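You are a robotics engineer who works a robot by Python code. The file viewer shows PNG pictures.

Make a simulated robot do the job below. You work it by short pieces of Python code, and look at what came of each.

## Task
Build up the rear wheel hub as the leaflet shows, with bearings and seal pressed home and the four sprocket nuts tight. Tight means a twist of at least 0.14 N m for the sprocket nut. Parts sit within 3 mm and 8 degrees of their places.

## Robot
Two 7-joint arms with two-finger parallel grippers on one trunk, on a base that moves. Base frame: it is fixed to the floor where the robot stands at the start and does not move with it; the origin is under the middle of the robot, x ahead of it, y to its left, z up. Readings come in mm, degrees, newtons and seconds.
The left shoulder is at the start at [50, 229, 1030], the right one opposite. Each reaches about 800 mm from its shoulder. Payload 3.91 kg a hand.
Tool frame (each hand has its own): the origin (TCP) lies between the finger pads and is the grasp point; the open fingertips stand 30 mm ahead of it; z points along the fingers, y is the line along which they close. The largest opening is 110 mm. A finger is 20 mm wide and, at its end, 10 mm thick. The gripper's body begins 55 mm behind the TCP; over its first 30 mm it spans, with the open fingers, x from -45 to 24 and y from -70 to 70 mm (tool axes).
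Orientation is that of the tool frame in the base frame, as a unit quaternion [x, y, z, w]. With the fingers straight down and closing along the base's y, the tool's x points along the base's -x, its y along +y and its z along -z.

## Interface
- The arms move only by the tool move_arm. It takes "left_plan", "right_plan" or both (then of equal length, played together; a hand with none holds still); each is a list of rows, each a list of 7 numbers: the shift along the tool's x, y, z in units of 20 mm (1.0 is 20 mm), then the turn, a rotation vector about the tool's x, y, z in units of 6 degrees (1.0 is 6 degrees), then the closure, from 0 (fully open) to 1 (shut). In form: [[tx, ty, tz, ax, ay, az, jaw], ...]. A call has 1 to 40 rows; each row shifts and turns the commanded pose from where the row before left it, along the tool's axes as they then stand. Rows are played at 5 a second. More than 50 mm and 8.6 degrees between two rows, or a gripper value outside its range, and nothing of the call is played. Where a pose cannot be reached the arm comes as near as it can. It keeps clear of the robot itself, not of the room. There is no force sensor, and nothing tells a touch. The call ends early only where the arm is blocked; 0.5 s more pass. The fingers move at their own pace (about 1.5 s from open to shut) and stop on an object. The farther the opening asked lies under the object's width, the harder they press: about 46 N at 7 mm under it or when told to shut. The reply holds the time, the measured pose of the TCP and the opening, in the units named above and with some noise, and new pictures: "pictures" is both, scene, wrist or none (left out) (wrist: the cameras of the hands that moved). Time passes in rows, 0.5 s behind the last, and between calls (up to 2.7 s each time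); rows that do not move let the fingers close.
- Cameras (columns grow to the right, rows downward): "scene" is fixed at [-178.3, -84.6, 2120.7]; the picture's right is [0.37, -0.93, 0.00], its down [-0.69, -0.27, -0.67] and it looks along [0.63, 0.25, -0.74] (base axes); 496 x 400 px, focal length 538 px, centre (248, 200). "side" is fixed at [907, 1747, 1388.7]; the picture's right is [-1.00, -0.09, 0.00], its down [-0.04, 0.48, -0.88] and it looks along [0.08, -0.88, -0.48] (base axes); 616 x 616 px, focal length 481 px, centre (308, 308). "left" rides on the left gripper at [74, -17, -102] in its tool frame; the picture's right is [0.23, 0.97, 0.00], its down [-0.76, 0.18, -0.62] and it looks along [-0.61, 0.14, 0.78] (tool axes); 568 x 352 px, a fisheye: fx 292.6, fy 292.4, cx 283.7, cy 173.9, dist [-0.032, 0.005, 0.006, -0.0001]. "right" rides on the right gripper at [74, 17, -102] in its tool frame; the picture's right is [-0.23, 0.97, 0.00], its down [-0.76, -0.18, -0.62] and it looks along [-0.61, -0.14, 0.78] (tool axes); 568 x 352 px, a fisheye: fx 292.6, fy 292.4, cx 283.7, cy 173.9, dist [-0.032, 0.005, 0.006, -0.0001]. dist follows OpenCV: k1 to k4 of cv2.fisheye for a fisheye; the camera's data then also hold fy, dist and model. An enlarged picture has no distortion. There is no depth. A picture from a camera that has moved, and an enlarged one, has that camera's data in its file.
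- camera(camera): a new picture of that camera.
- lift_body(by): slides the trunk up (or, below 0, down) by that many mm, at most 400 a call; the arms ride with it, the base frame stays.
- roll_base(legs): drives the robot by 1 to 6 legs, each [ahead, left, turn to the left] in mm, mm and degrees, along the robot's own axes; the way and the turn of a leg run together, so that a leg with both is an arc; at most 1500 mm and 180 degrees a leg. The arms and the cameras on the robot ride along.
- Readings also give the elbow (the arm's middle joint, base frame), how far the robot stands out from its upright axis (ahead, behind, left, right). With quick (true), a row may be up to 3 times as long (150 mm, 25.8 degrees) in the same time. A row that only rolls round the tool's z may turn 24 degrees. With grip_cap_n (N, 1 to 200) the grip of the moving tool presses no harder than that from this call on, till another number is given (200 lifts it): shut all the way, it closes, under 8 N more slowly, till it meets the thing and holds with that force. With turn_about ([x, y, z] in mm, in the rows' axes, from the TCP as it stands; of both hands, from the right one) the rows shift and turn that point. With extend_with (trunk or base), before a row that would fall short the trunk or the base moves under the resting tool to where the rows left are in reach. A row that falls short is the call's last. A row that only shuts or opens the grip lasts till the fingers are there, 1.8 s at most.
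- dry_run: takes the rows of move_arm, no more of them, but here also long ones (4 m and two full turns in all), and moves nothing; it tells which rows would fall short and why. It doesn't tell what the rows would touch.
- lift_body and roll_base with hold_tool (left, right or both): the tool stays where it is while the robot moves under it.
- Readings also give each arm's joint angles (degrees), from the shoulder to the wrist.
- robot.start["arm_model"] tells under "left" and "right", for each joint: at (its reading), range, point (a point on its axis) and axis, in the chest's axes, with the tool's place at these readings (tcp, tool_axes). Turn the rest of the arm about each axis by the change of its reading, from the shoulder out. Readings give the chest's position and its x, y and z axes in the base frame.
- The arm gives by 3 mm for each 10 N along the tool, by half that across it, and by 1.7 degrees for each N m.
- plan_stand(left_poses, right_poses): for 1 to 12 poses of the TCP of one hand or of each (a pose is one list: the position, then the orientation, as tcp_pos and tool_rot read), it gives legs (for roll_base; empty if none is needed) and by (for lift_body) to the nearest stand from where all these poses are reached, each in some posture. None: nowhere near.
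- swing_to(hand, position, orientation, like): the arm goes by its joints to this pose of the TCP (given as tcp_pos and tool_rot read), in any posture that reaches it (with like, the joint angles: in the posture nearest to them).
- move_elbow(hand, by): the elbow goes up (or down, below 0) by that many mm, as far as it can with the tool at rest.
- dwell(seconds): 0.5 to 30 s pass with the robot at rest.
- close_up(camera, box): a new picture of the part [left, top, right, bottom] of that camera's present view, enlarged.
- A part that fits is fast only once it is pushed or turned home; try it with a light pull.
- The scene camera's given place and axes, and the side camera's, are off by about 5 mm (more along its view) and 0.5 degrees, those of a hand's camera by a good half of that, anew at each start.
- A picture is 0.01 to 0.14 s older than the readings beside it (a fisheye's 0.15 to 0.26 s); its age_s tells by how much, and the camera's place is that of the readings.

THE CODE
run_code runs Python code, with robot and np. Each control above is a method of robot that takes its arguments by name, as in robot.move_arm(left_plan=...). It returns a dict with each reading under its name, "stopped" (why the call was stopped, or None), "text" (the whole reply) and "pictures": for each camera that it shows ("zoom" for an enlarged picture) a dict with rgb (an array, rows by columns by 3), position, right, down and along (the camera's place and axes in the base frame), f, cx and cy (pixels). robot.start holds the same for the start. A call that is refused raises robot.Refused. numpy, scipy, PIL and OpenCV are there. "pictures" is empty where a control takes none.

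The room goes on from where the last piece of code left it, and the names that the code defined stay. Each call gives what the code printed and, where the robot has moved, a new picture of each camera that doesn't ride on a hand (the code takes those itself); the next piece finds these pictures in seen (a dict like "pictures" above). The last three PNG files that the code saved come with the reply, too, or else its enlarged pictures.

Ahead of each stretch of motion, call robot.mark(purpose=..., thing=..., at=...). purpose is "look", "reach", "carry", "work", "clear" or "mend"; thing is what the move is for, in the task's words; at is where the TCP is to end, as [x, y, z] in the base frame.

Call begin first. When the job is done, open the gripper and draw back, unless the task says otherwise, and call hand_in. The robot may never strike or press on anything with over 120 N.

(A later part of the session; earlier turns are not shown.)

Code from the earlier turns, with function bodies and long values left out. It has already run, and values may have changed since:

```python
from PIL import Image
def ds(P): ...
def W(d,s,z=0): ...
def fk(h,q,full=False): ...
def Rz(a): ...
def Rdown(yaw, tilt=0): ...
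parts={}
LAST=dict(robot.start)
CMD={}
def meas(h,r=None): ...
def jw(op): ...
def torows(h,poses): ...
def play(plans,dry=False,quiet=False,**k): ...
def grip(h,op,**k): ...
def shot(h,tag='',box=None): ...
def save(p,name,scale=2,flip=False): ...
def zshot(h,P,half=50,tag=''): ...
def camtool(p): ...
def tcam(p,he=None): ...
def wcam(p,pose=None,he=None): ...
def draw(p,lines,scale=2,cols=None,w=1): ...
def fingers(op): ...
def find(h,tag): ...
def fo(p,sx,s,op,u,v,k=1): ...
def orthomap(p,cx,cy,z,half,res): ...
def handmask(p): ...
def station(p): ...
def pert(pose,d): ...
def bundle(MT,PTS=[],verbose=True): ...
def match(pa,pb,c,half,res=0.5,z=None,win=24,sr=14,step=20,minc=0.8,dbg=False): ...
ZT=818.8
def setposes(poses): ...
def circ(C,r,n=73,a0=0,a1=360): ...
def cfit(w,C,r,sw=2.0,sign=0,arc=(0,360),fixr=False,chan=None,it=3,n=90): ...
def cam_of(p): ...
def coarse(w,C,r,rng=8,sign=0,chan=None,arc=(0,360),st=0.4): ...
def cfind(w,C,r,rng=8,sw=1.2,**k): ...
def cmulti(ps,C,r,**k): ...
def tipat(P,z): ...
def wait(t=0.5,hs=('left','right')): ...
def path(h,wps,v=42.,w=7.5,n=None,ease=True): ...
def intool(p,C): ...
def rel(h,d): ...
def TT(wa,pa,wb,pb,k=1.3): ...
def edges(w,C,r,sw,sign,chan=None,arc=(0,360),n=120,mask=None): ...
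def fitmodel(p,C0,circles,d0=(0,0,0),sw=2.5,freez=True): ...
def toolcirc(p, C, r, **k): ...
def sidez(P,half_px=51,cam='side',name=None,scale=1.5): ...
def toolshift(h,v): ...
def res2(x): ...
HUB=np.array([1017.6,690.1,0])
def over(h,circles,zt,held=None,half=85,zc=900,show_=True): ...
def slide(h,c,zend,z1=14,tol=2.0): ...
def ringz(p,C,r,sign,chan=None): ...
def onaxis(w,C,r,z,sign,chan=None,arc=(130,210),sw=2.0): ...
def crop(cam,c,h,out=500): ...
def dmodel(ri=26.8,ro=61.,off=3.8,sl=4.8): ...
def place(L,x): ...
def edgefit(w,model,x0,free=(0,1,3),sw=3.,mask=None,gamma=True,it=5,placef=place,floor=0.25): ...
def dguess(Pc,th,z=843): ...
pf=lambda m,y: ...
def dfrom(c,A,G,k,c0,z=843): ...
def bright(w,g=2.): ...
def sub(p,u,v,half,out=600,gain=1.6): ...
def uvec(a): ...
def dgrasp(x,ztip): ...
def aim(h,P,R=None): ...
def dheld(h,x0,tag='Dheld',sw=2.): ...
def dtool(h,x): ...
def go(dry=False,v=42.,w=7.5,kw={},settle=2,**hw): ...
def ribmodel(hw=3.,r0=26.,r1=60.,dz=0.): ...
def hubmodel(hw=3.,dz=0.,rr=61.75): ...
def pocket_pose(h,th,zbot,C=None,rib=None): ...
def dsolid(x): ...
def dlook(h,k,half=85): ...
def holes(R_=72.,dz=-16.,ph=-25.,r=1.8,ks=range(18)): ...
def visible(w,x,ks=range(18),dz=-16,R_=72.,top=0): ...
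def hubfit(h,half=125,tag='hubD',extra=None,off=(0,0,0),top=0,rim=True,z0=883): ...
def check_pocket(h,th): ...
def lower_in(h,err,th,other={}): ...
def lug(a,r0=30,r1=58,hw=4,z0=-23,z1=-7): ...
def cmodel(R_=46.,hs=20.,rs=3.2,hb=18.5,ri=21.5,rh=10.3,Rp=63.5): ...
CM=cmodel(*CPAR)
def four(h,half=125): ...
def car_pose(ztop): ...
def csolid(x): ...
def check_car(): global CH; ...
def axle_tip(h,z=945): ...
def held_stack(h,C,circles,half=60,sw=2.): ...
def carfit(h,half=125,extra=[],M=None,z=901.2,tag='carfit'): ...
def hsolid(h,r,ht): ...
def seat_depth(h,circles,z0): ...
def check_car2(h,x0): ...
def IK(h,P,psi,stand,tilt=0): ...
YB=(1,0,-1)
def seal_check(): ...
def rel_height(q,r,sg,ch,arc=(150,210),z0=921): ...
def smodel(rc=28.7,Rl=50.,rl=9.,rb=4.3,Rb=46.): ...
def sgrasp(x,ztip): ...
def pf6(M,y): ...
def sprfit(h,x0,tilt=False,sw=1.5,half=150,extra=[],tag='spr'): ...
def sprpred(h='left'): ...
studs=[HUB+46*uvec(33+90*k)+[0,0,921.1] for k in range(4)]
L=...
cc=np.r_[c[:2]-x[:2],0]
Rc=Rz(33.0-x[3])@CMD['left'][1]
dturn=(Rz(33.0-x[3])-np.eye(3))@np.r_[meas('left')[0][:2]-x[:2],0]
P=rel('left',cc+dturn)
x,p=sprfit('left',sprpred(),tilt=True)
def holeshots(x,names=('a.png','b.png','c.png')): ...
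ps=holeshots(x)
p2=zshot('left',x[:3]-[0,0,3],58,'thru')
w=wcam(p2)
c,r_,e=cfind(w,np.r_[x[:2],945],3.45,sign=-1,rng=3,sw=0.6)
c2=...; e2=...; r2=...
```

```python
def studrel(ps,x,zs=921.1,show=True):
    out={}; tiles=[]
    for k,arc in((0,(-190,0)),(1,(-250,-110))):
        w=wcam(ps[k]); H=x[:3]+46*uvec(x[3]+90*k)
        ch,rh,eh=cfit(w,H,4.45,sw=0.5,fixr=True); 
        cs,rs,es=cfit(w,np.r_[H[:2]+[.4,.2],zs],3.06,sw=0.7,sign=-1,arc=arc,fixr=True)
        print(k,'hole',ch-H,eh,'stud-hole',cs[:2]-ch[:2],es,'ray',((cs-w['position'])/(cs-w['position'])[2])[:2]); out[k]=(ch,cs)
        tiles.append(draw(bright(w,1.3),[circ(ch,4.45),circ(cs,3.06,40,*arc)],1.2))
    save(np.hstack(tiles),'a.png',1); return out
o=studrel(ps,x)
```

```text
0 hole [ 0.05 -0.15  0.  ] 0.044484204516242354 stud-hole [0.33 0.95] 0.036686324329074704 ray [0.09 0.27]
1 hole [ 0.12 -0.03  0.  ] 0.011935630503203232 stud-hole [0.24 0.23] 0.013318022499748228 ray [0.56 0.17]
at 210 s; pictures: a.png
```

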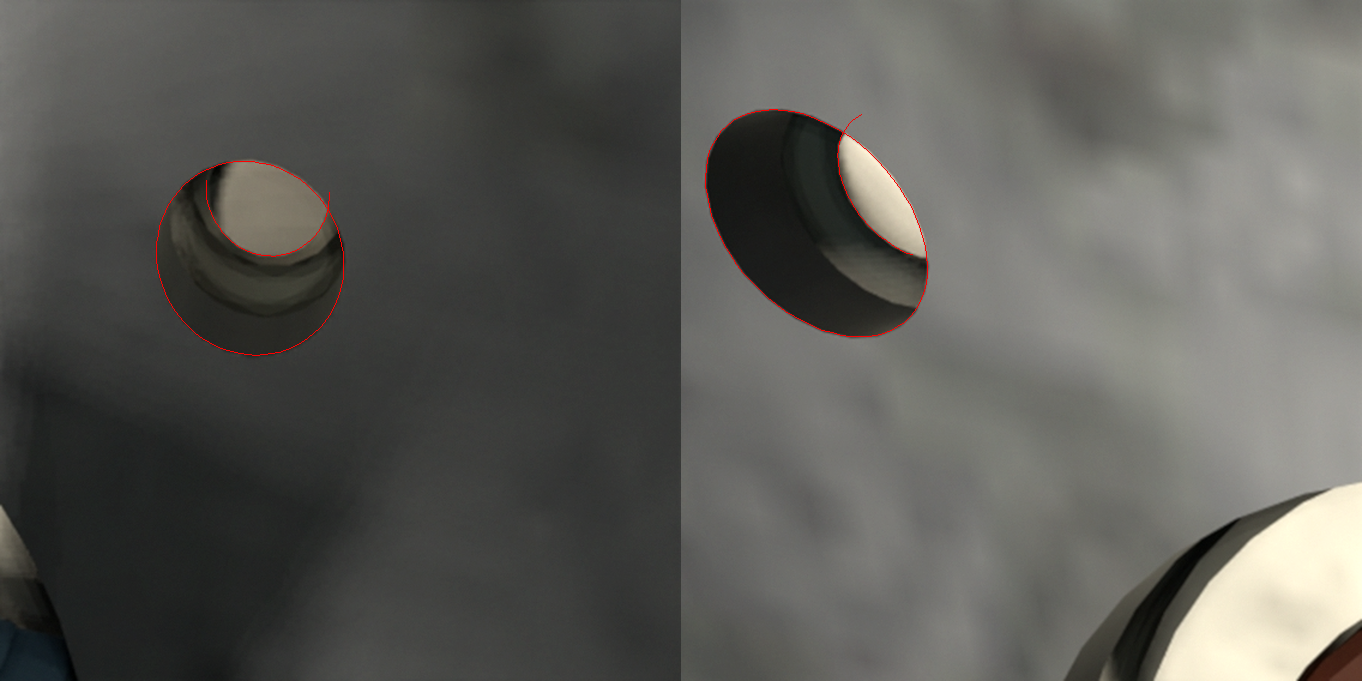

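```python
da=0.4
Rc=Rz(da)@CMD['left'][1]
dturn=(Rz(da)-np.eye(3))@np.r_[meas('left')[0][:2]-x[:2],0]
P=rel('left',np.array([0.5,0.35,0])+dturn)
go(left=[(P+[0,0,-1],Rc,None,1),(P+[0,0,-3.7],Rc,None,2)])
x,p=sprfit('left',sprpred(),tilt=True); print(dtool('left',x))
ps=holeshots(x,names=('b.png',))
p2=zshot('left',x[:3]-[0,0,3],58,'thru'); w=wcam(p2)
for z,r,sg,ch,arc in[(921.2,13.0,0,None,(120,340)),(921.2,18.1,0,None,(120,340)),(921.2,10.5,0,None,(120,340))]:
    c2,r2,e2=cfit(w,np.r_[x[:2],z],r,sw=1.2,sign=sg,chan=ch,arc=arc); print(z,r,c2[:2]-x[:2],r2,e2)
sidez(HUB+[0,0,915],40,name='c.png')
```

```text
t 211.2 stopped None base [712.9, 860.7, -52.1] ds [517.85 990.38] chest [719.0, 860.4, 1126.5]
  left [1067.9  679.1  951.1] (-102.5, array([0.3, 0.1])) open 46.9 q [94.9, 49.1, -92.0, 125.6, 93.4, -89.8, 26.0] meas-cmd [-0.32 -0.51 -0.28]
sprocket [1018.67  690.    924.99   33.11    0.08   -0.12] 181 0.055 grip point in tool [ 0.43  0.44 26.11]
[ -0.11 -50.56  25.84 135.61]
921.2 13.0 [0.28 0.67] 12.838463095895593 0.020955942728980048
921.2 18.1 [0.62 0.42] 18.299611133233565 0.04269255926522675
921.2 10.5 [0.29 0.68] 10.369013281116903 0.013903909487823718
at 211 s; pictures: scene, side, a.png, b.png, c.png
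```

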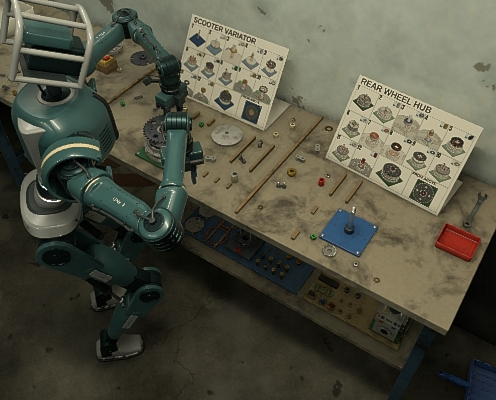

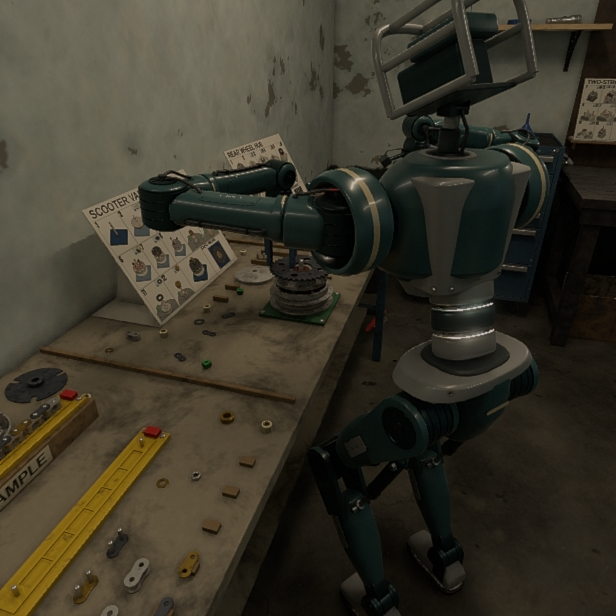

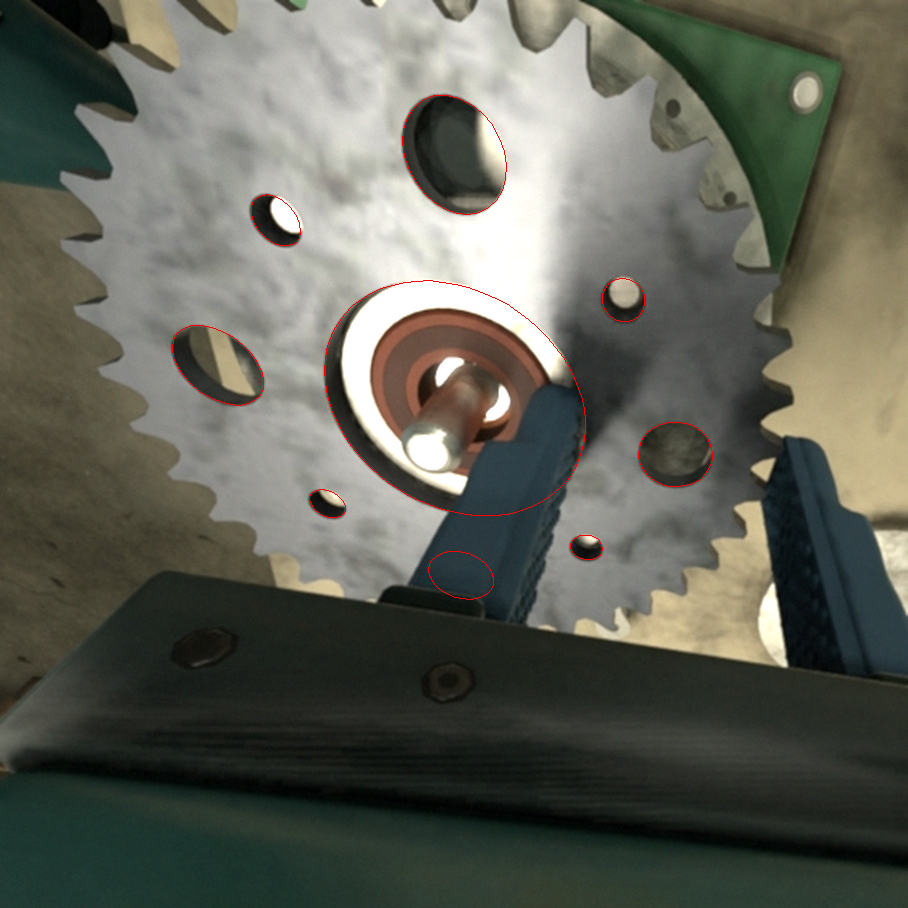

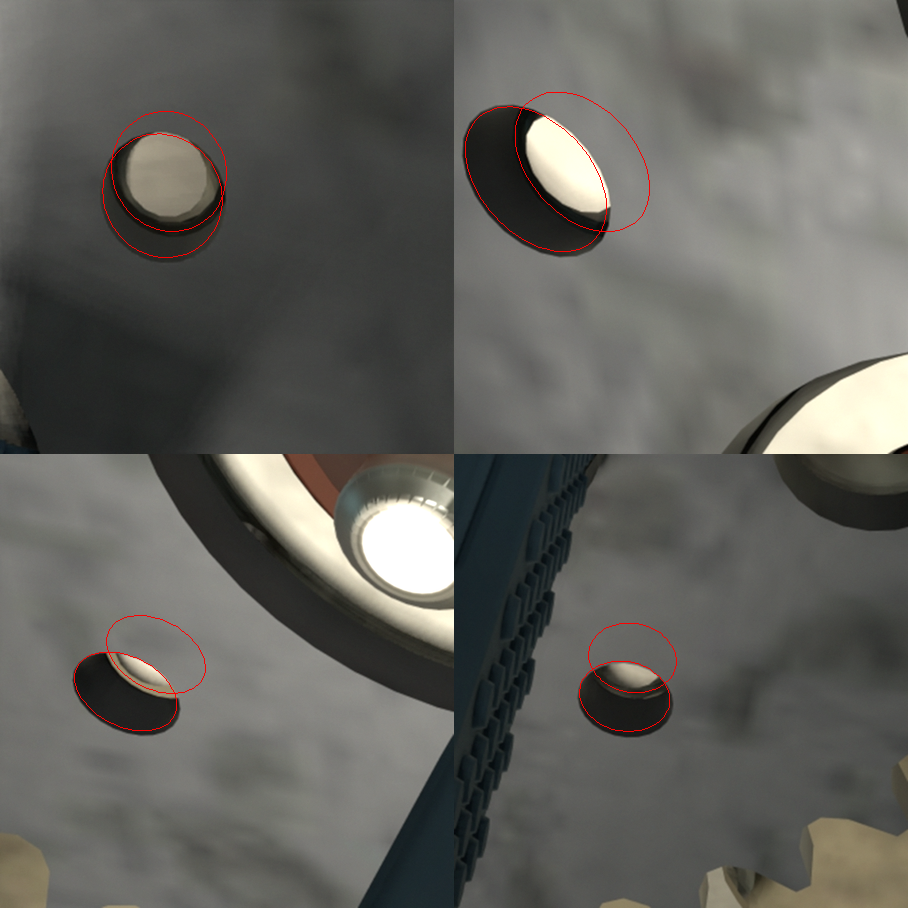

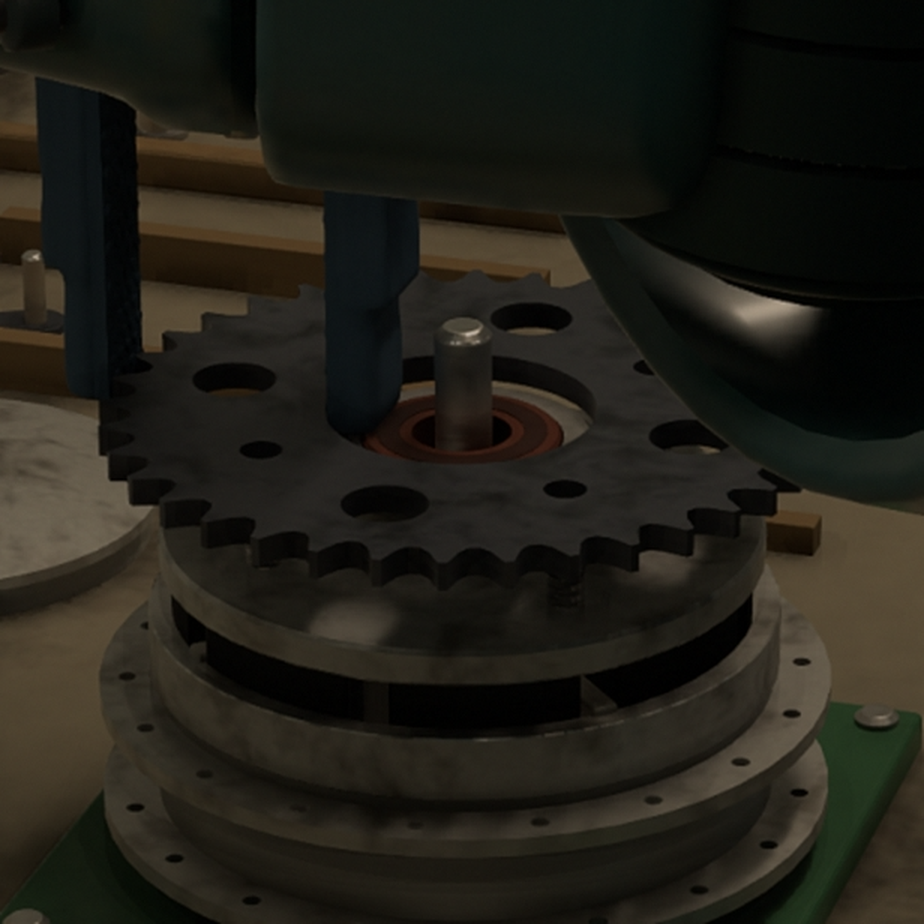

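```python
P=rel('left',[0,0,-1.3]); Rc=CMD['left'][1]
play({'left':[(P,Rc,1.0)]*3+[(P,Rc,jw(53.5))]*3})
x0=sprpred(); x0[2]=907.2
x,p=sprfit('left',x0,tilt=True); print(dtool('left',x))
sidez(HUB+[0,0,915],40,name='c.png')
```

```text
t 212.7 stopped None base [712.9, 860.7, -52.1] ds [517.85 990.38] chest [718.7, 860.6, 1126.6]
  left [1068.3  679.1  950.9] (-102.5, array([ 0.1, -0.2])) open 53.9 q [94.8, 49.3, -91.9, 125.5, 93.5, -89.6, 25.7] meas-cmd [ 0.08 -0.51  0.82]
sprocket [1018.15  690.25  905.28   32.8    -0.09    0.06] 181 0.116 grip point in tool [ 0.41 -0.52 45.62]
[  0.15 -51.52  45.46 135.3 ]
at 213 s; pictures: scene, side, a.png, c.png
```

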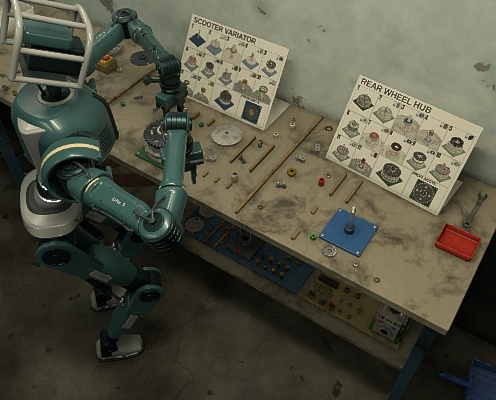

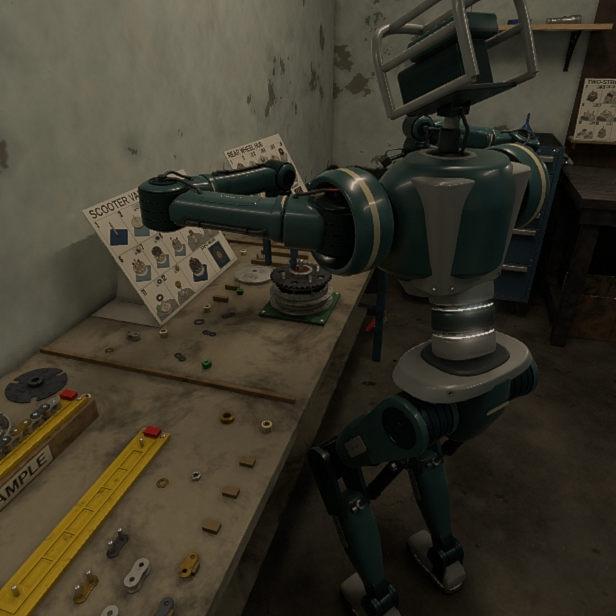

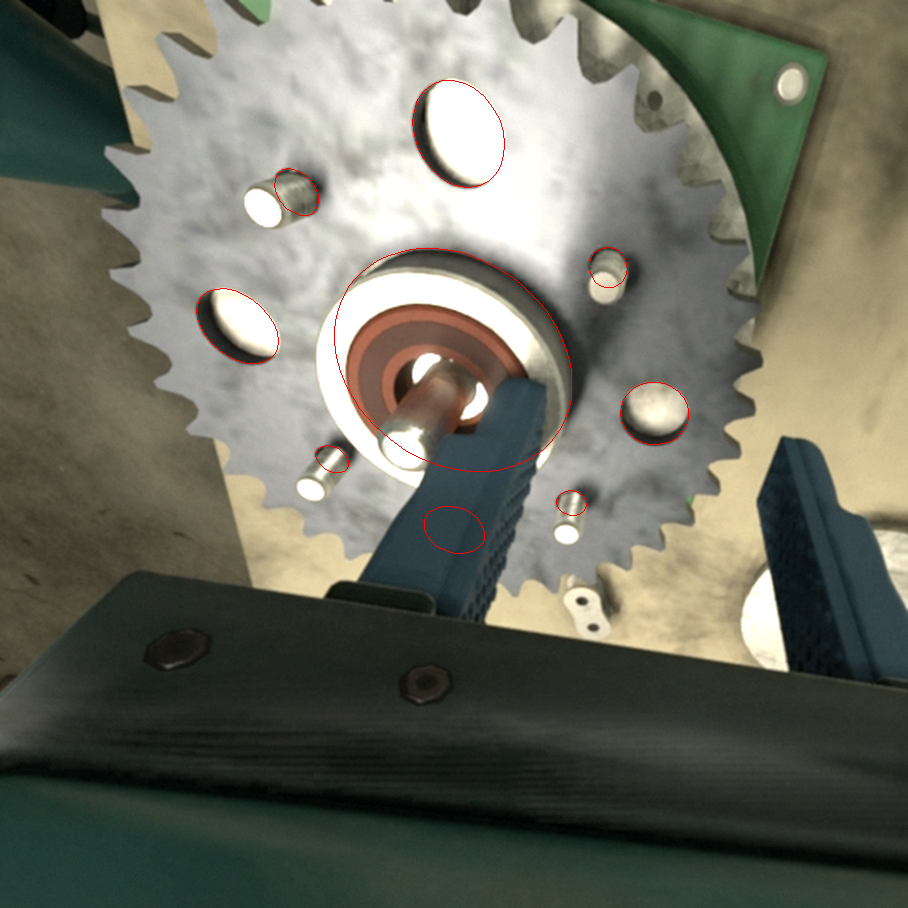

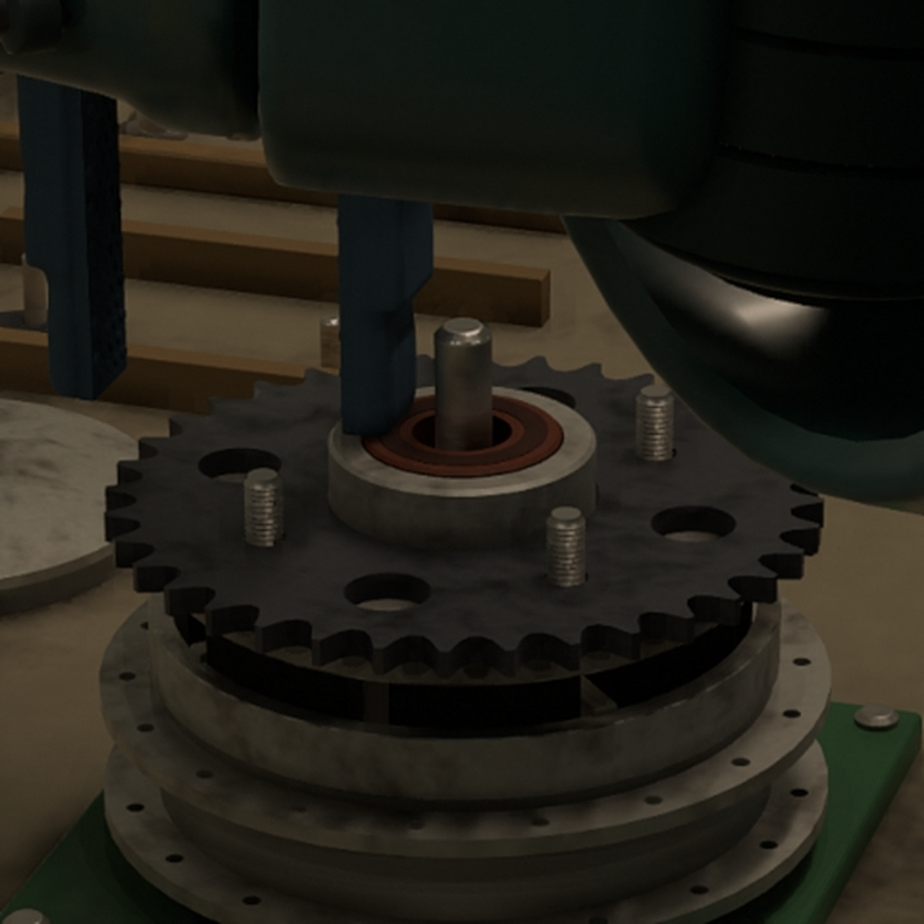

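```python
w=wcam(p); m=handmask(p)
STM=[circ(np.r_[46*uvec(90*k)[:2],0],3.0,24) for k in range(4)]
xs,n,e=edgefit(w,STM,[x[0],x[1],920.3,x[3]],free=(0,1,2,3),sw=1.0,mask=m); print('studs',xs,n,e,'above sprocket',xs[2]-x[2])
for k in range(4):
    S=xs[:3]+46*uvec(xs[3]+90*k); q=zshot('left',S,14,'stud'); c,r_,e=cfit(wcam(q),S,3.0,sw=0.7,sign=-1); print(k,c,r_,e,np.linalg.norm(c[:2]-x[:2]))
q=sidez(HUB+[0,0,912],30)
L=[circ(HUB+46*uvec(33+90*k)+[0,0,z],r) for k in range(4) for z,r in((921.1,3),(906.2,4.45))]+[circ(HUB+[0,0,906.2],28.36),circ(HUB+[0,0,919.7],27.1),circ(HUB+[0,0,945],3.5)]
save(draw(bright(q,2.2),L,1.6),'a.png',1)
for nm in('w1','w2','w3','w4','n1','n2','n3','n4'): print(nm,parts.get(nm))
print(parts.keys()); print(LAST['text'] if 'text' in LAST else LAST)
```

```text
studs [1018.45  690.    919.72   32.99] 88 0.055 above sprocket 14.438960216904547
0 [1057.12  715.05  919.72] 2.9697513333715437 0.014353953536924813 46.190588869735194
1 [993.55 728.58 919.72] 2.9709130584564596 0.013278607565698763 45.54329001071399
2 [979.95 664.88 919.72] 2.9791648782092794 0.012895998638035033 45.85379715996314
3 [1043.59  651.23  919.72] 2.9860884409602932 0.012856391445132287 46.58153864070785
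w1 [1166.02 1265.75  820.91]
w2 [1406.34  928.54  820.87]
w3 [893.71 296.82 820.9 ]
w4 [ 760.14 -109.67  820.86]
n1 [1119.33 1250.31  825.98]
n2 [1343.6   334.95  825.8 ]
n3 [1109.05  137.23  825.8 ]
n4 [788.11 -41.34 825.8 ]
dict_keys(['hub', 'tube', 'blue', 'brass', 'orange', 'spr', 'red', 'w1', 'w2', 'w3', 'w4', 'n1', 'n3', 'n4', 'n2', 'seal', 'carrier', 'D1', 'D2', 'D3', 'D4'])
t: 212.7
left_tcp_pos: [1068.3, 679.1, 950.9]
left_tool_rot: [0.78, 0.626, 0.0, 0.002]
left_opening: 53.9
left_joint angles: [94.8, 49.3, -91.9, 125.5, 93.5, -89.6, 25.7]
left_elbow: [1234.5, 927.6, 1143.6]
right_tcp_pos: [749.8, 476.4, 1030.7]
right_tool_rot: [0.946, 0.325, 0.001, 0.002]
right_opening: 40.4
right_joint angles: [97.3, 59.8, -76.9, 131.5, -74.2, 101.9, -16.1]
right_elbow: [471.2, 387.0, 1151.8]
left joints allow a turn about the tool's z of: [190.0, -140.0]
trunk travel left (down, up): [-348.0, 155.0]
robot x, y, heading: [712.9, 860.7, -52.1]
stands out: [416.0, 295.0, 510.0, 549.0]
chest position: [718.7, 860.6, 1126.6]
chest axes: [[0.6165, -0.7873, 0.0001], [0.7873, 0.6165, 0.0], [0.0, 0.0001, 1.0]]
at 213 s; pictures: a.png
```

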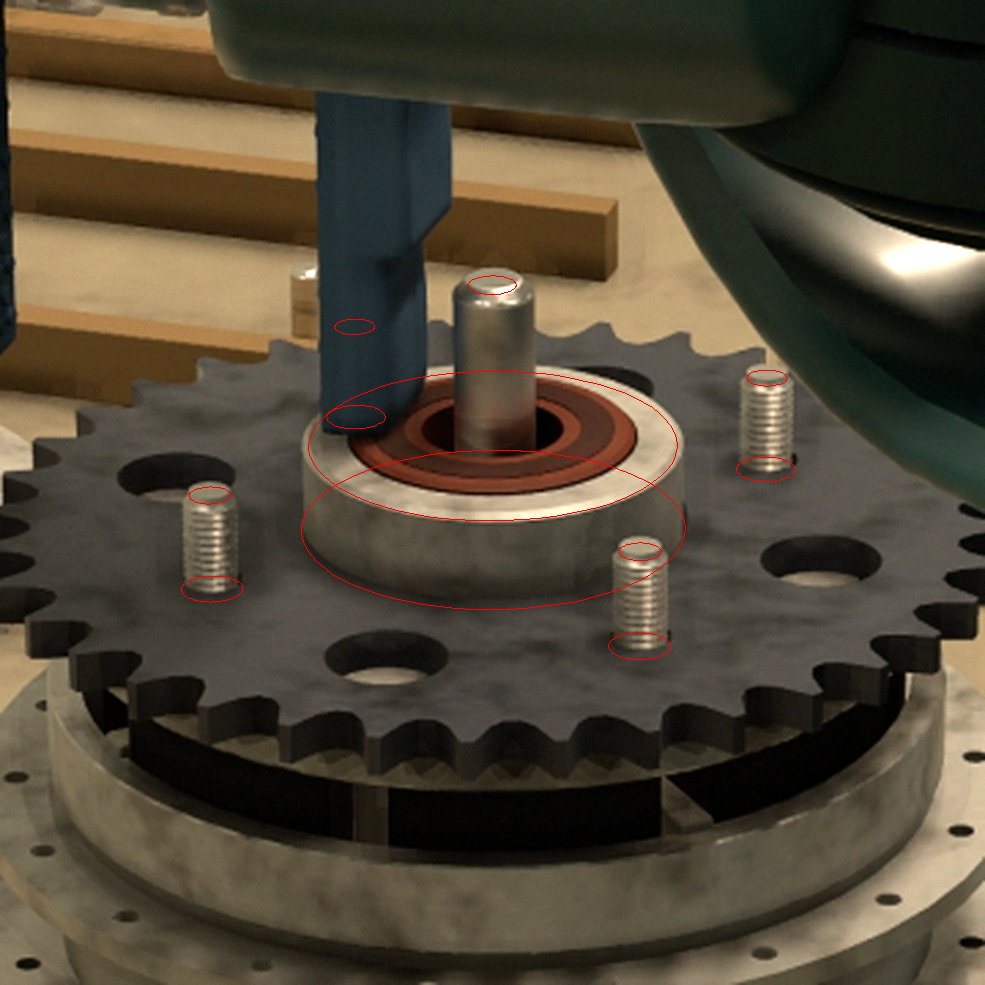

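```python
T=[]
for nm,cam in(('w2','side'),('w1','side'),('w3','scene'),('n1','side')):
    q=sidez(parts[nm],28 if cam=='side' else 25,cam); a=draw(bright(q,1.7),[circ(parts[nm],12)],1)
    T.append(np.array(Image.fromarray(a).resize((500,500 if cam=='side' else 403))))
T[2]=np.vstack([T[2],np.zeros((97,500,3),np.uint8)])
save(np.vstack([np.hstack(T[:2]),np.hstack(T[2:])]),'a.png',1)
print(robot.start['arm_model']['left'])
```

```text
{'at': [121.73, 47.25, -72.34, 114.06, 129.98, -115.15, 79.68], 'range': [[-66.0, 170.0], [-23.0, 147.0], [-147.0, 147.0], [2.0, 144.0], [-164.0, 164.0], [-115.0, 115.0], [-172.0, 172.0]], 'point': [[50.0, 164.6, 0.0], [50.0, 229.0, 0.0], [103.7, 297.3, 33.2], [237.7, 443.7, 123.2], [267.4, 366.4, 175.7], [300.5, 184.8, 262.6], [300.5, 184.8, 207.6]], 'axis': [[0.0, -1.0, 0.0], [-0.5259, 0.0, 0.8506], [-0.5774, -0.7343, -0.357], [0.6905, -0.2059, -0.6934], [-0.1624, 0.89, -0.426], [-0.9838, -0.1794, 0.0002], [0.0, 0.0011, 1.0]], 'slides': [False, False, False, False, False, False, False], 'tcp': [300.5, 184.6, 72.6], 'tool_axes': [[-1.0, -0.0002, 0.0], [-0.0002, 1.0, -0.0011], [0.0, -0.0011, -1.0]]}
at 213 s; pictures: a.png
```

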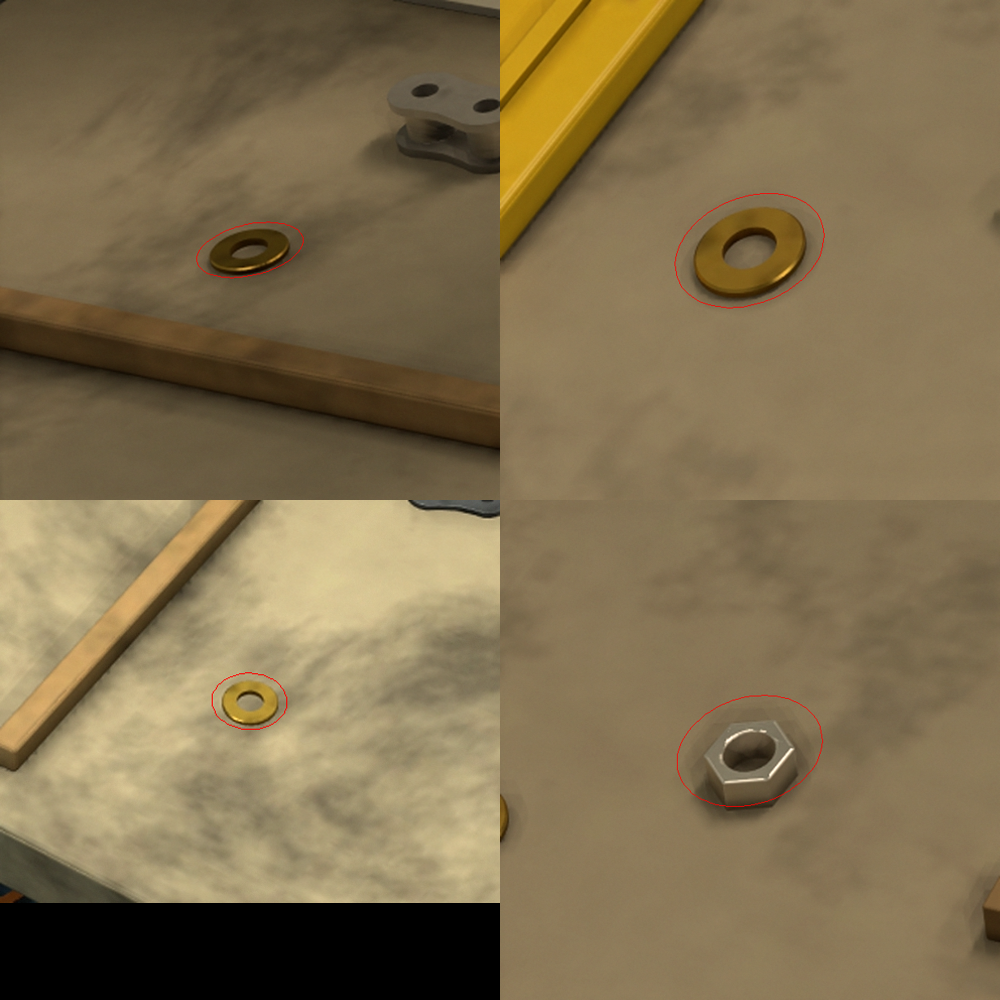

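```python
STUD=[HUB+46*uvec(33+90*k)+[0,0,921.1] for k in range(4)]
def stand_now():
    c=LAST['chest position']; d,s=ds(c); return (d,s,c[2],LAST['robot x, y, heading'][2])
st=stand_now(); print(st)
def IKe(h,P,psi,st):
    q,e=IK(h,P,psi,st); p,r,pts,axs=fk(h,q,True); el=W(*st[:3])+Rz(st[3])@pts[3]; return q,e,np.round(np.r_[ds(el),el[2]])
for h,nm,psis in(('left','w2',(-147,-100,-57,0)),('left','w1',(-147,-100,-57,0,33)),('left','n1',(-57,33)),('right','w3',(-190,-147,-100,-57))):
    for ps_ in psis: print(h,nm,ps_,IKe(h,tipat(parts[nm],ZT),ps_,st))
for h in('left','right'):
    for k in range(4):
        for ps_ in ((-147,33) if k%2==0 else (-57,-237)): print(h,'stud',k,ps_,IKe(h,tipat(STUD[k],907),ps_,st))
```

```text
(np.float64(523.5468061594864), np.float64(991.4942217482667), 1126.6, -52.1)
left w2 -147 (array([  86.,   87., -102.,   82.,   92.,  -74., -100.]), np.float64(0.0), array([ 935., 1348., 1120.]))
left w2 -100 (array([  86.,   87., -102.,   82.,   92.,  -74.,  -53.]), np.float64(0.0), array([ 935., 1348., 1120.]))
left w2 -57 (array([  86.,   87., -102.,   82.,   92.,  -74.,  -10.]), np.float64(0.2), array([ 935., 1348., 1120.]))
left w2 0 (array([ -45.,  134.,  -24.,   82.,  -17.,   39., -165.]), np.float64(0.0), array([ 980., 1206., 1262.]))
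left w1 -147 (array([  53.,  143., -114.,  107.,  115.,  -40., -150.]), np.float64(0.1), array([ 690., 1413., 1262.]))
left w1 -100 (array([  52.,  143., -114.,  107.,  115.,  -40., -103.]), np.float64(0.1), array([ 692., 1412., 1266.]))
left w1 -57 (array([  52.,  143., -114.,  107.,  116.,  -39.,  -60.]), np.float64(0.0), array([ 692., 1412., 1266.]))
left w1 0 (array([ -22.,  125., -100.,  107., -121.,  -36.,  -98.]), np.float64(0.0), array([ 924., 1301., 1278.]))
left w1 33 (array([  33.,  137., -114.,  107.,  -37.,   27., -169.]), np.float64(0.0), array([ 759., 1386., 1302.]))
left n1 -57 (array([  40.,  144., -118.,  116.,  126.,  -25.,  -67.]), np.float64(0.0), array([ 712., 1389., 1305.]))
left n1 33 (array([  33.,  141., -118.,  116.,  -40.,   20., -169.]), np.float64(0.0), array([ 742., 1380., 1314.]))
right w3 -190 (array([ 80.,  34., -89.,  74., -97.,  83.,  -2.]), np.float64(0.0), array([ 516.,  494., 1080.]))
right w3 -147 (array([ 80.,  34., -89.,  74., -97.,  83., -45.]), np.float64(0.0), array([ 516.,  494., 1080.]))
right w3 -100 (array([ 79.,  34., -89.,  74., -97.,  83., -92.]), np.float64(0.1), array([ 515.,  495., 1076.]))
right w3 -57 (array([  79.,   34.,  -88.,   74.,  -97.,   83., -135.]), np.float64(0.1), array([ 515.,  495., 1076.]))
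left stud 0 -147 (array([ 94.,  54., -94., 134.,  91., -88., -15.]), np.float64(0.1), array([1015., 1190., 1139.]))
left stud 0 33 (array([ 95.,  54., -95., 134.,  91., -87., 165.]), np.float64(0.2), array([1014., 1190., 1142.]))
left stud 1 -57 (array([ 95.,  45., -95., 141.,  91., -86.,  91.]), np.float64(0.1), array([1019., 1142., 1145.]))
left stud 1 -237 (array([ 93.,  45., -93., 141.,  91., -88., -89.]), np.float64(0.1), array([1020., 1141., 1138.]))
left stud 2 -147 (array([ 94.,  34., -94., 129.,  92., -87.,  -0.]), np.float64(0.2), array([1015., 1082., 1144.]))
left stud 2 33 (array([ 136.,   16., -135.,  129.,  117.,  -45.,  168.]), np.float64(0.0), array([ 924., 1048., 1334.]))
left stud 3 -57 (array([ 95.,  41., -95., 122.,  92., -86.,  76.]), np.float64(0.1), array([1019., 1120., 1146.]))
left stud 3 -237 (array([  93.,   42.,  -93.,  122.,   91.,  -88., -104.]), np.float64(0.0), array([1020., 1125., 1138.]))
right stud 0 -147 (array([ 94., -16., -93.,  81., -86.,  86.,  12.]), np.float64(0.1), array([ 705.,  676., 1146.]))
right stud 0 33 (array([  89.,  -16.,  -89.,   81.,  -91.,   91., -167.]), np.float64(0.2), array([ 706.,  676., 1122.]))
right stud 1 -57 (array([ 91., -10., -91.,  99., -89.,  89., -66.]), np.float64(0.1), array([ 693.,  646., 1132.]))
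right stud 1 -237 (array([ 99., -11., -96.,  99., -82.,  81., 113.]), np.float64(0.1), array([ 692.,  653., 1172.]))
right stud 2 -147 (array([ 93.,   0., -93., 103., -87.,  87.,  17.]), np.float64(0.0), array([ 664.,  600., 1142.]))
right stud 2 33 (array([  88.,    0.,  -88.,  103.,  -92.,   92., -163.]), np.float64(0.0), array([ 664.,  600., 1117.]))
right stud 3 -57 (array([ 90.,  -7., -90.,  86., -90.,  90., -83.]), np.float64(0.0), array([ 685.,  632., 1127.]))
right stud 3 -237 (array([ 96.,  -7., -96.,  86., -84.,  84.,  97.]), np.float64(0.1), array([ 684.,  633., 1156.]))
at 213 s; pictures: none, as the robot has not moved
```

```python
robot.mark(purpose='clear',thing='sprocket',at=[1075,683,975])
PL=CMD['left'][0]
go(settle=0,left=[(PL+[2,0,12],None,None,8),(PL+[10,4,28],None,None,14)])
robot.mark(purpose='reach',thing='washers',at=list(map(float,tipat(parts['w2'],ZT))))
wl=[(PL+[120,110,35],Rdown(-85),30),(tipat(parts['w2'],ZT+55)+[-20,-12,0],Rdown(-57),None),(tipat(parts['w2'],ZT+20),None,None,20)]
wr=[(tipat(parts['w3'],ZT+70)+[-18,22,0],Rdown(-147),30),(tipat(parts['w3'],ZT+20),None,None,20)]
r=go(dry=True,left=wl,right=wr)
if 'every row is in reach' in r['text']:
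    go(left=wl,right=wr)
    T=[]
    for h,nm in(('left','w2'),('right','w3')):
        q=zshot(h,parts[nm],42,nm); w=wcam(q); c,r_,e=cfind(w,parts[nm],9,rng=4,sw=1.0,chan=YB); c2,r2,e2=cfit(w,c,4.3,sw=1.0,chan=YB); print(nm,c,r_,e,c2,r2,e2,intool(q,c))
        T.append(draw(bright(w,1.3),[circ(c,r_),circ(c2,r2)],1.2))
    save(np.hstack(T),'a.png',1)
```

```text
t 213.9 stopped None base [712.9, 860.7, -52.1] ds [517.85 990.38] chest [718.0, 859.4, 1131.5]
  left [1078.   682.8  979.2] (-102.3, array([ 0.2, -0. ])) open 53.6 q [96.8, 51.1, -89.8, 125.0, 96.5, -92.0, 23.6] meas-cmd [-0.22 -0.81  1.12]
every row is in reach
t 217.6 stopped None base [712.8, 860.7, -52.1] ds [517.76 990.36] chest [718.0, 859.4, 1131.5]
  left [1404.7  928.2  867.6] (-56.8, array([ 0.1, -0.1])) open 29.8 q [79.5, 88.1, -92.4, 83.1, 91.3, -77.1, -10.1] meas-cmd [-1.64 -0.34 -1.2 ]
  right [893.9 297.4 868.4] (-146.9, array([-0.1,  0.1])) open 30.4 q [79.7, 34.5, -86.8, 75.3, -97.5, 85.6, -44.1] meas-cmd [ 0.19  0.58 -0.4 ]
w2 [1405.27  927.48  820.87] 8.906914693046325 0.013227390901726643 [1405.46  927.28  820.87] 4.347109903965198 0.009957660176132865 [-0.83  0.04 46.73]
w3 [894.39 297.1  820.9 ] 8.999838308887796 0.036350653425899715 [894.12 296.97 820.9 ] 4.408596664140182 0.006375503800070348 [ 0.31  0.63 47.5 ]
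at 218 s; pictures: scene, side, a.png
```

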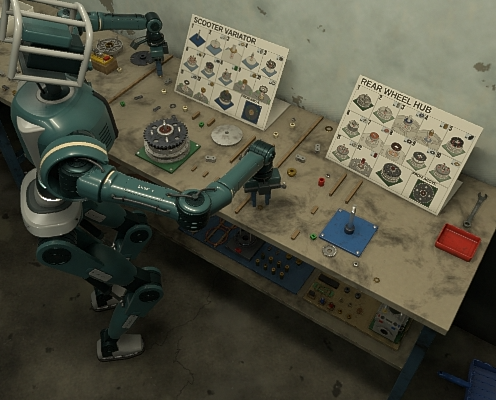

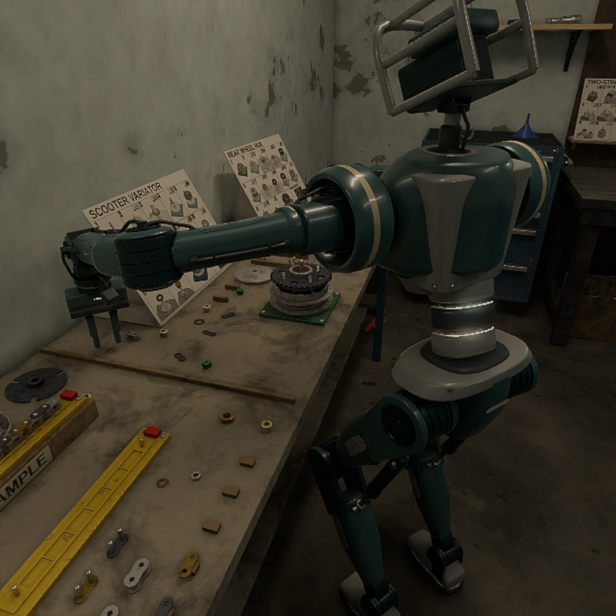

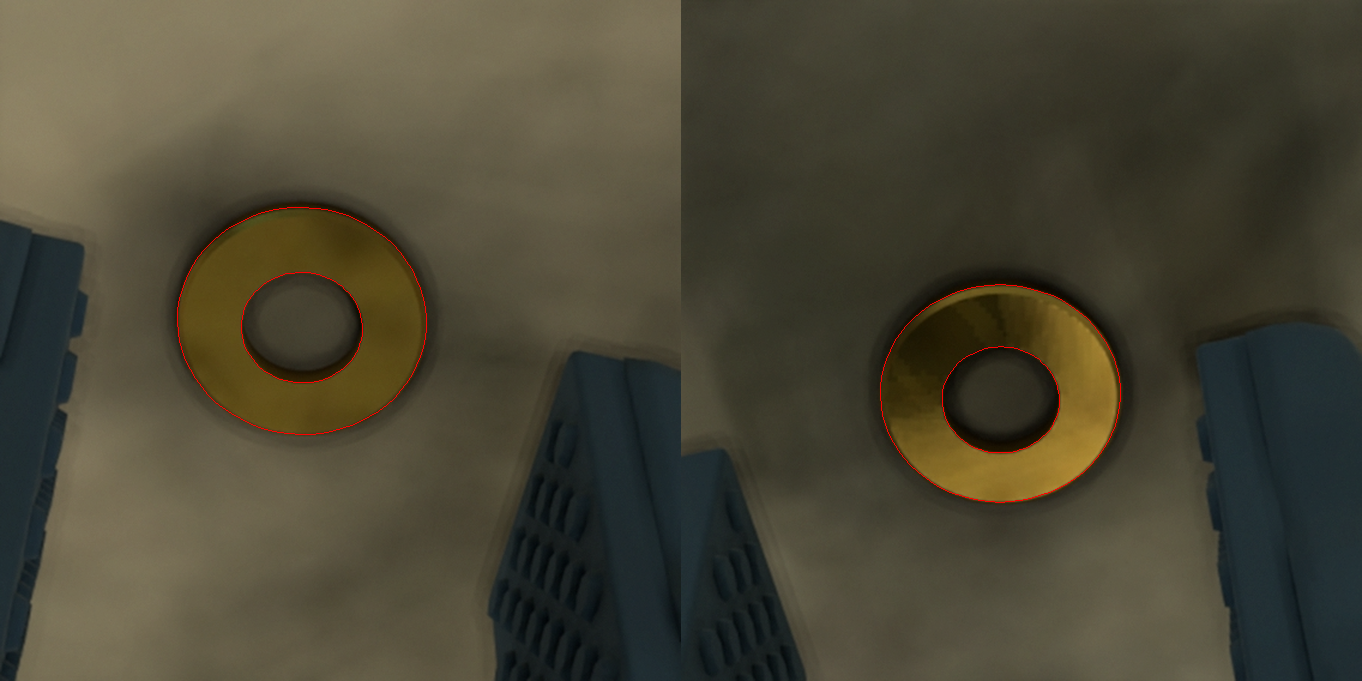

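```python
PL=rel('left',toolshift('left',[-0.8,0.0])); PR=rel('right',toolshift('right',[0.3,0.6]))
go(settle=1,left=[(PL+[0,0,-15],None,None,9),(PL+[0,0,-20.6],None,None,3)],right=[(PR+[0,0,-15],None,None,9),(PR+[0,0,-20.6],None,None,3)])
T=[]
for h,nm in(('left','w2'),('right','w3')):
    q=zshot(h,parts[nm],42,nm); w=wcam(q); c,r_,e=cfind(w,parts[nm],9,rng=4,sw=1.0,chan=YB); c2,r2,e2=cfit(w,c,4.3,sw=1.0,chan=YB); print(nm,c,r_,e,c2,r2,e2,intool(q,c))
    T.append(draw(bright(w,1.6),[circ(c,r_),circ(c2,r2)],1.2))
save(np.hstack(T),'a.png',1)
q=sidez(parts['w2'],20); save(bright(q,2.5),'b.png',1.2)
```

```text
t 218.9 stopped None base [712.8, 860.7, -52.1] ds [517.76 990.36] chest [717.5, 859.8, 1131.6]
  left [1405.4  928.   850.3] (-56.9, array([ 0. , -0.2])) open 29.8 q [77.3, 87.1, -93.5, 82.0, 91.7, -73.8, -10.2] meas-cmd [-1.38  0.12  2.1 ]
  right [895.2 298.2 849.9] (-146.9, array([0., 0.])) open 30.8 q [78.0, 34.0, -87.3, 74.3, -98.5, 83.6, -44.4] meas-cmd [0.91 1.72 1.7 ]
w2 [1406.9   927.26  820.87] 9.007036355689497 0.019730565998770544 [1407.12  927.04  820.87] 4.403208129046093 0.0076637490577255996 [-1.36  0.87 29.44]
w3 [895.51 297.49 820.9 ] 8.998541492197178 0.01907816683747665 [895.23 297.37 820.9 ] 4.401344010171627 0.014321959816514074 [-0.13  0.77 29.  ]
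at 219 s; pictures: scene, side, a.png, b.png
```

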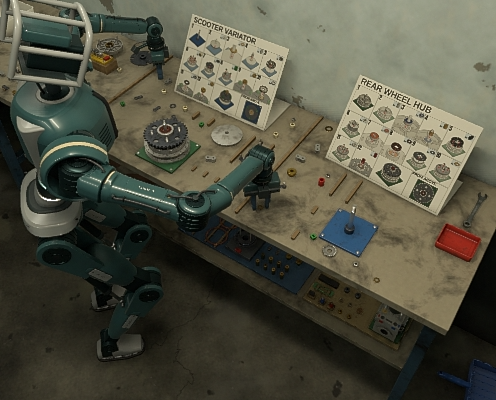

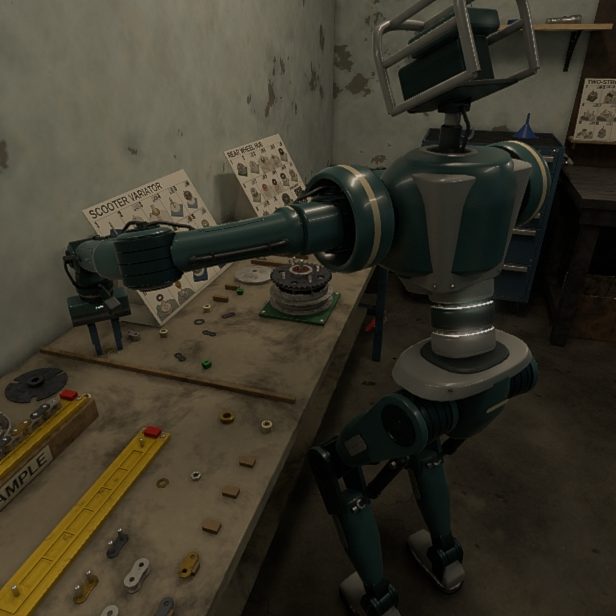

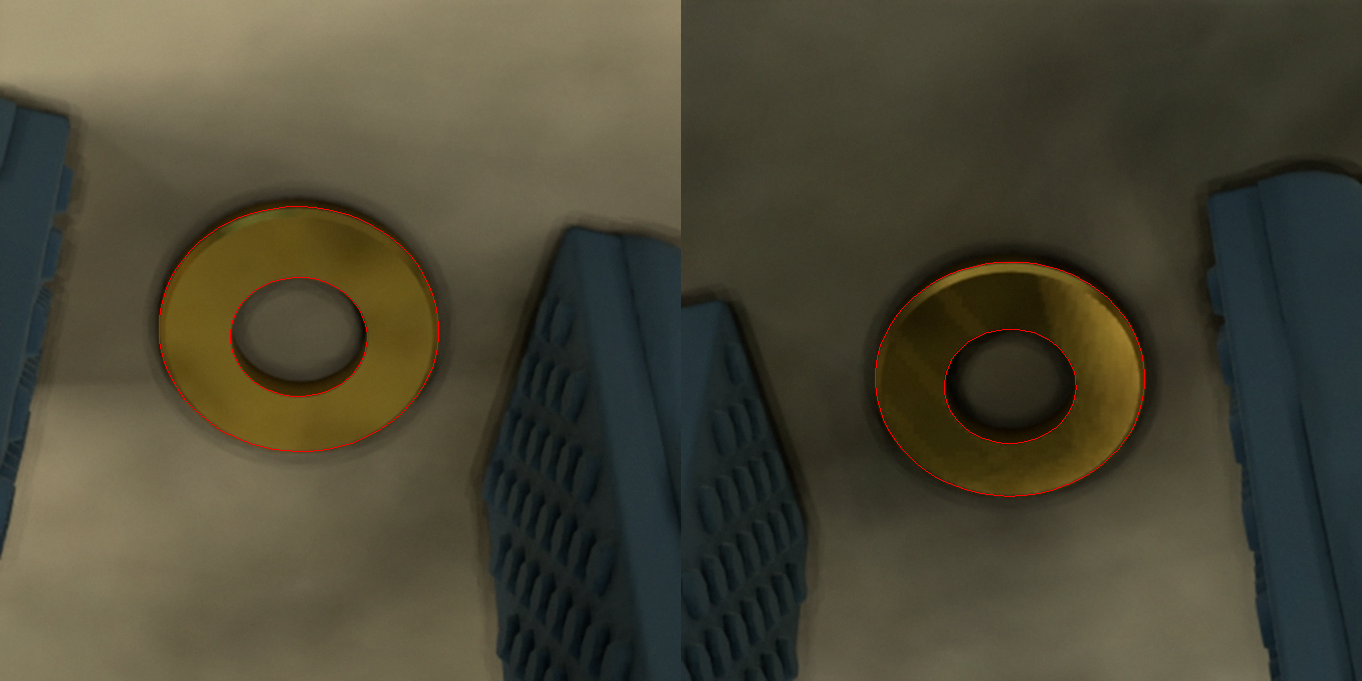

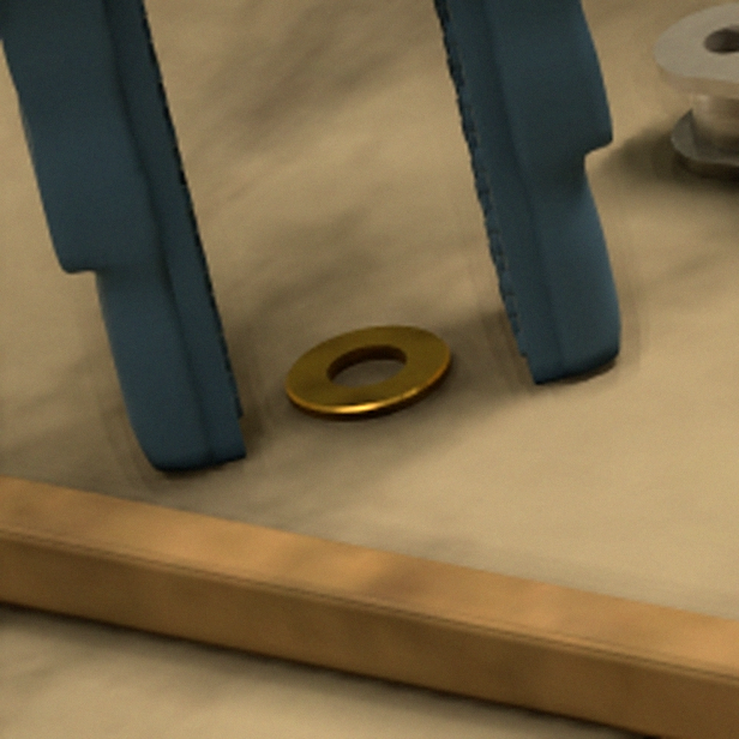

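```python
PL=rel('left',[0,0,1.8]); PR=rel('right',[0,0,0.9])
play({'left':[(PL,CMD['left'][1],1.0)]*6,'right':[(PR,CMD['right'][1],1.0)]*6},grip_cap_n=25)
def heldw(h,z0=29,tag='heldw'):
    P,R=meas(h); C=P+R@np.array([0,0,z0]); q=zshot(h,C,34,tag); w=wcam(q)
    c2,r2,e2=cfind(w,C,4.4,rng=4,sw=0.8,chan=YB,sign=1)
    # height from the size of the hole and the rim
    c,r_,e=cfit(w,c2,9.0,sw=0.8,chan=YB,sign=-1)
    return intool(q,c2),r2,r_,(e2,e),draw(bright(w,1.6),[circ(c,r_),circ(c2,r2)],1.2)
if all(14<LAST[h+'_opening']<19.5 for h in('left','right')):
    robot.mark(purpose='carry',thing='washers',at=list(map(float,tipat(STUD[3],907))))
    go(left=[(PL+[0,0,6],None,None,5),(PL+[-4,-3,30],None,None,20)],right=[(PR+[0,0,6],None,None,5),(PR+[0,4,30],None,None,20)])
T=[]
for h in('left','right'):
    o=heldw(h); print(h,o[:4]); T.append(o[4])
save(np.hstack(T),'a.png',1)
q=sidez(meas('left')[0]-[0,0,29],20); save(bright(q,2.5),'b.png',1.2)
```

```text
t 220.2 stopped None base [712.9, 860.7, -52.1] ds [517.85 990.38] chest [717.9, 859.7, 1131.5]
  left [1405.2  928.2  850.3] (-56.9, array([0. , 0.3])) open 16.8 q [77.3, 87.0, -93.4, 82.1, 91.5, -74.1, -10.1] meas-cmd [-1.58  0.32  0.3 ]
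  right [895.2 298.5 849.9] (-146.9, array([0., 0.])) open 16.8 q [78.0, 34.1, -87.3, 74.5, -98.5, 83.5, -44.3] meas-cmd [0.91 2.02 0.8 ]
t 221.3 stopped None base [712.9, 860.7, -52.1] ds [517.85 990.38] chest [718.2, 859.2, 1131.4]
  left [1402.3  924.   880.5] (-56.9, array([0.1, 0.2])) open 16.8 q [79.6, 88.4, -90.3, 84.6, 90.7, -79.5, -8.8] meas-cmd [-0.48 -0.88  0.5 ]
  right [893.8 301.2 878.5] (-146.9, array([ 0. , -0.1])) open 16.8 q [80.5, 35.0, -86.3, 77.3, -97.3, 86.6, -42.8] meas-cmd [-0.49  0.72 -0.6 ]
left (array([-0.98, -0.09, 29.  ]), np.float64(3.8225946700488107), np.float64(9.032478422469175), (0.15498228314011975, 0.038405974389163156))
right (array([ 0.26,  0.03, 29.  ]), np.float64(4.029257773768723), np.float64(9.238956942635864), (0.09806837389610257, 0.06505865259504162))
at 221 s; pictures: scene, side, a.png, b.png
```

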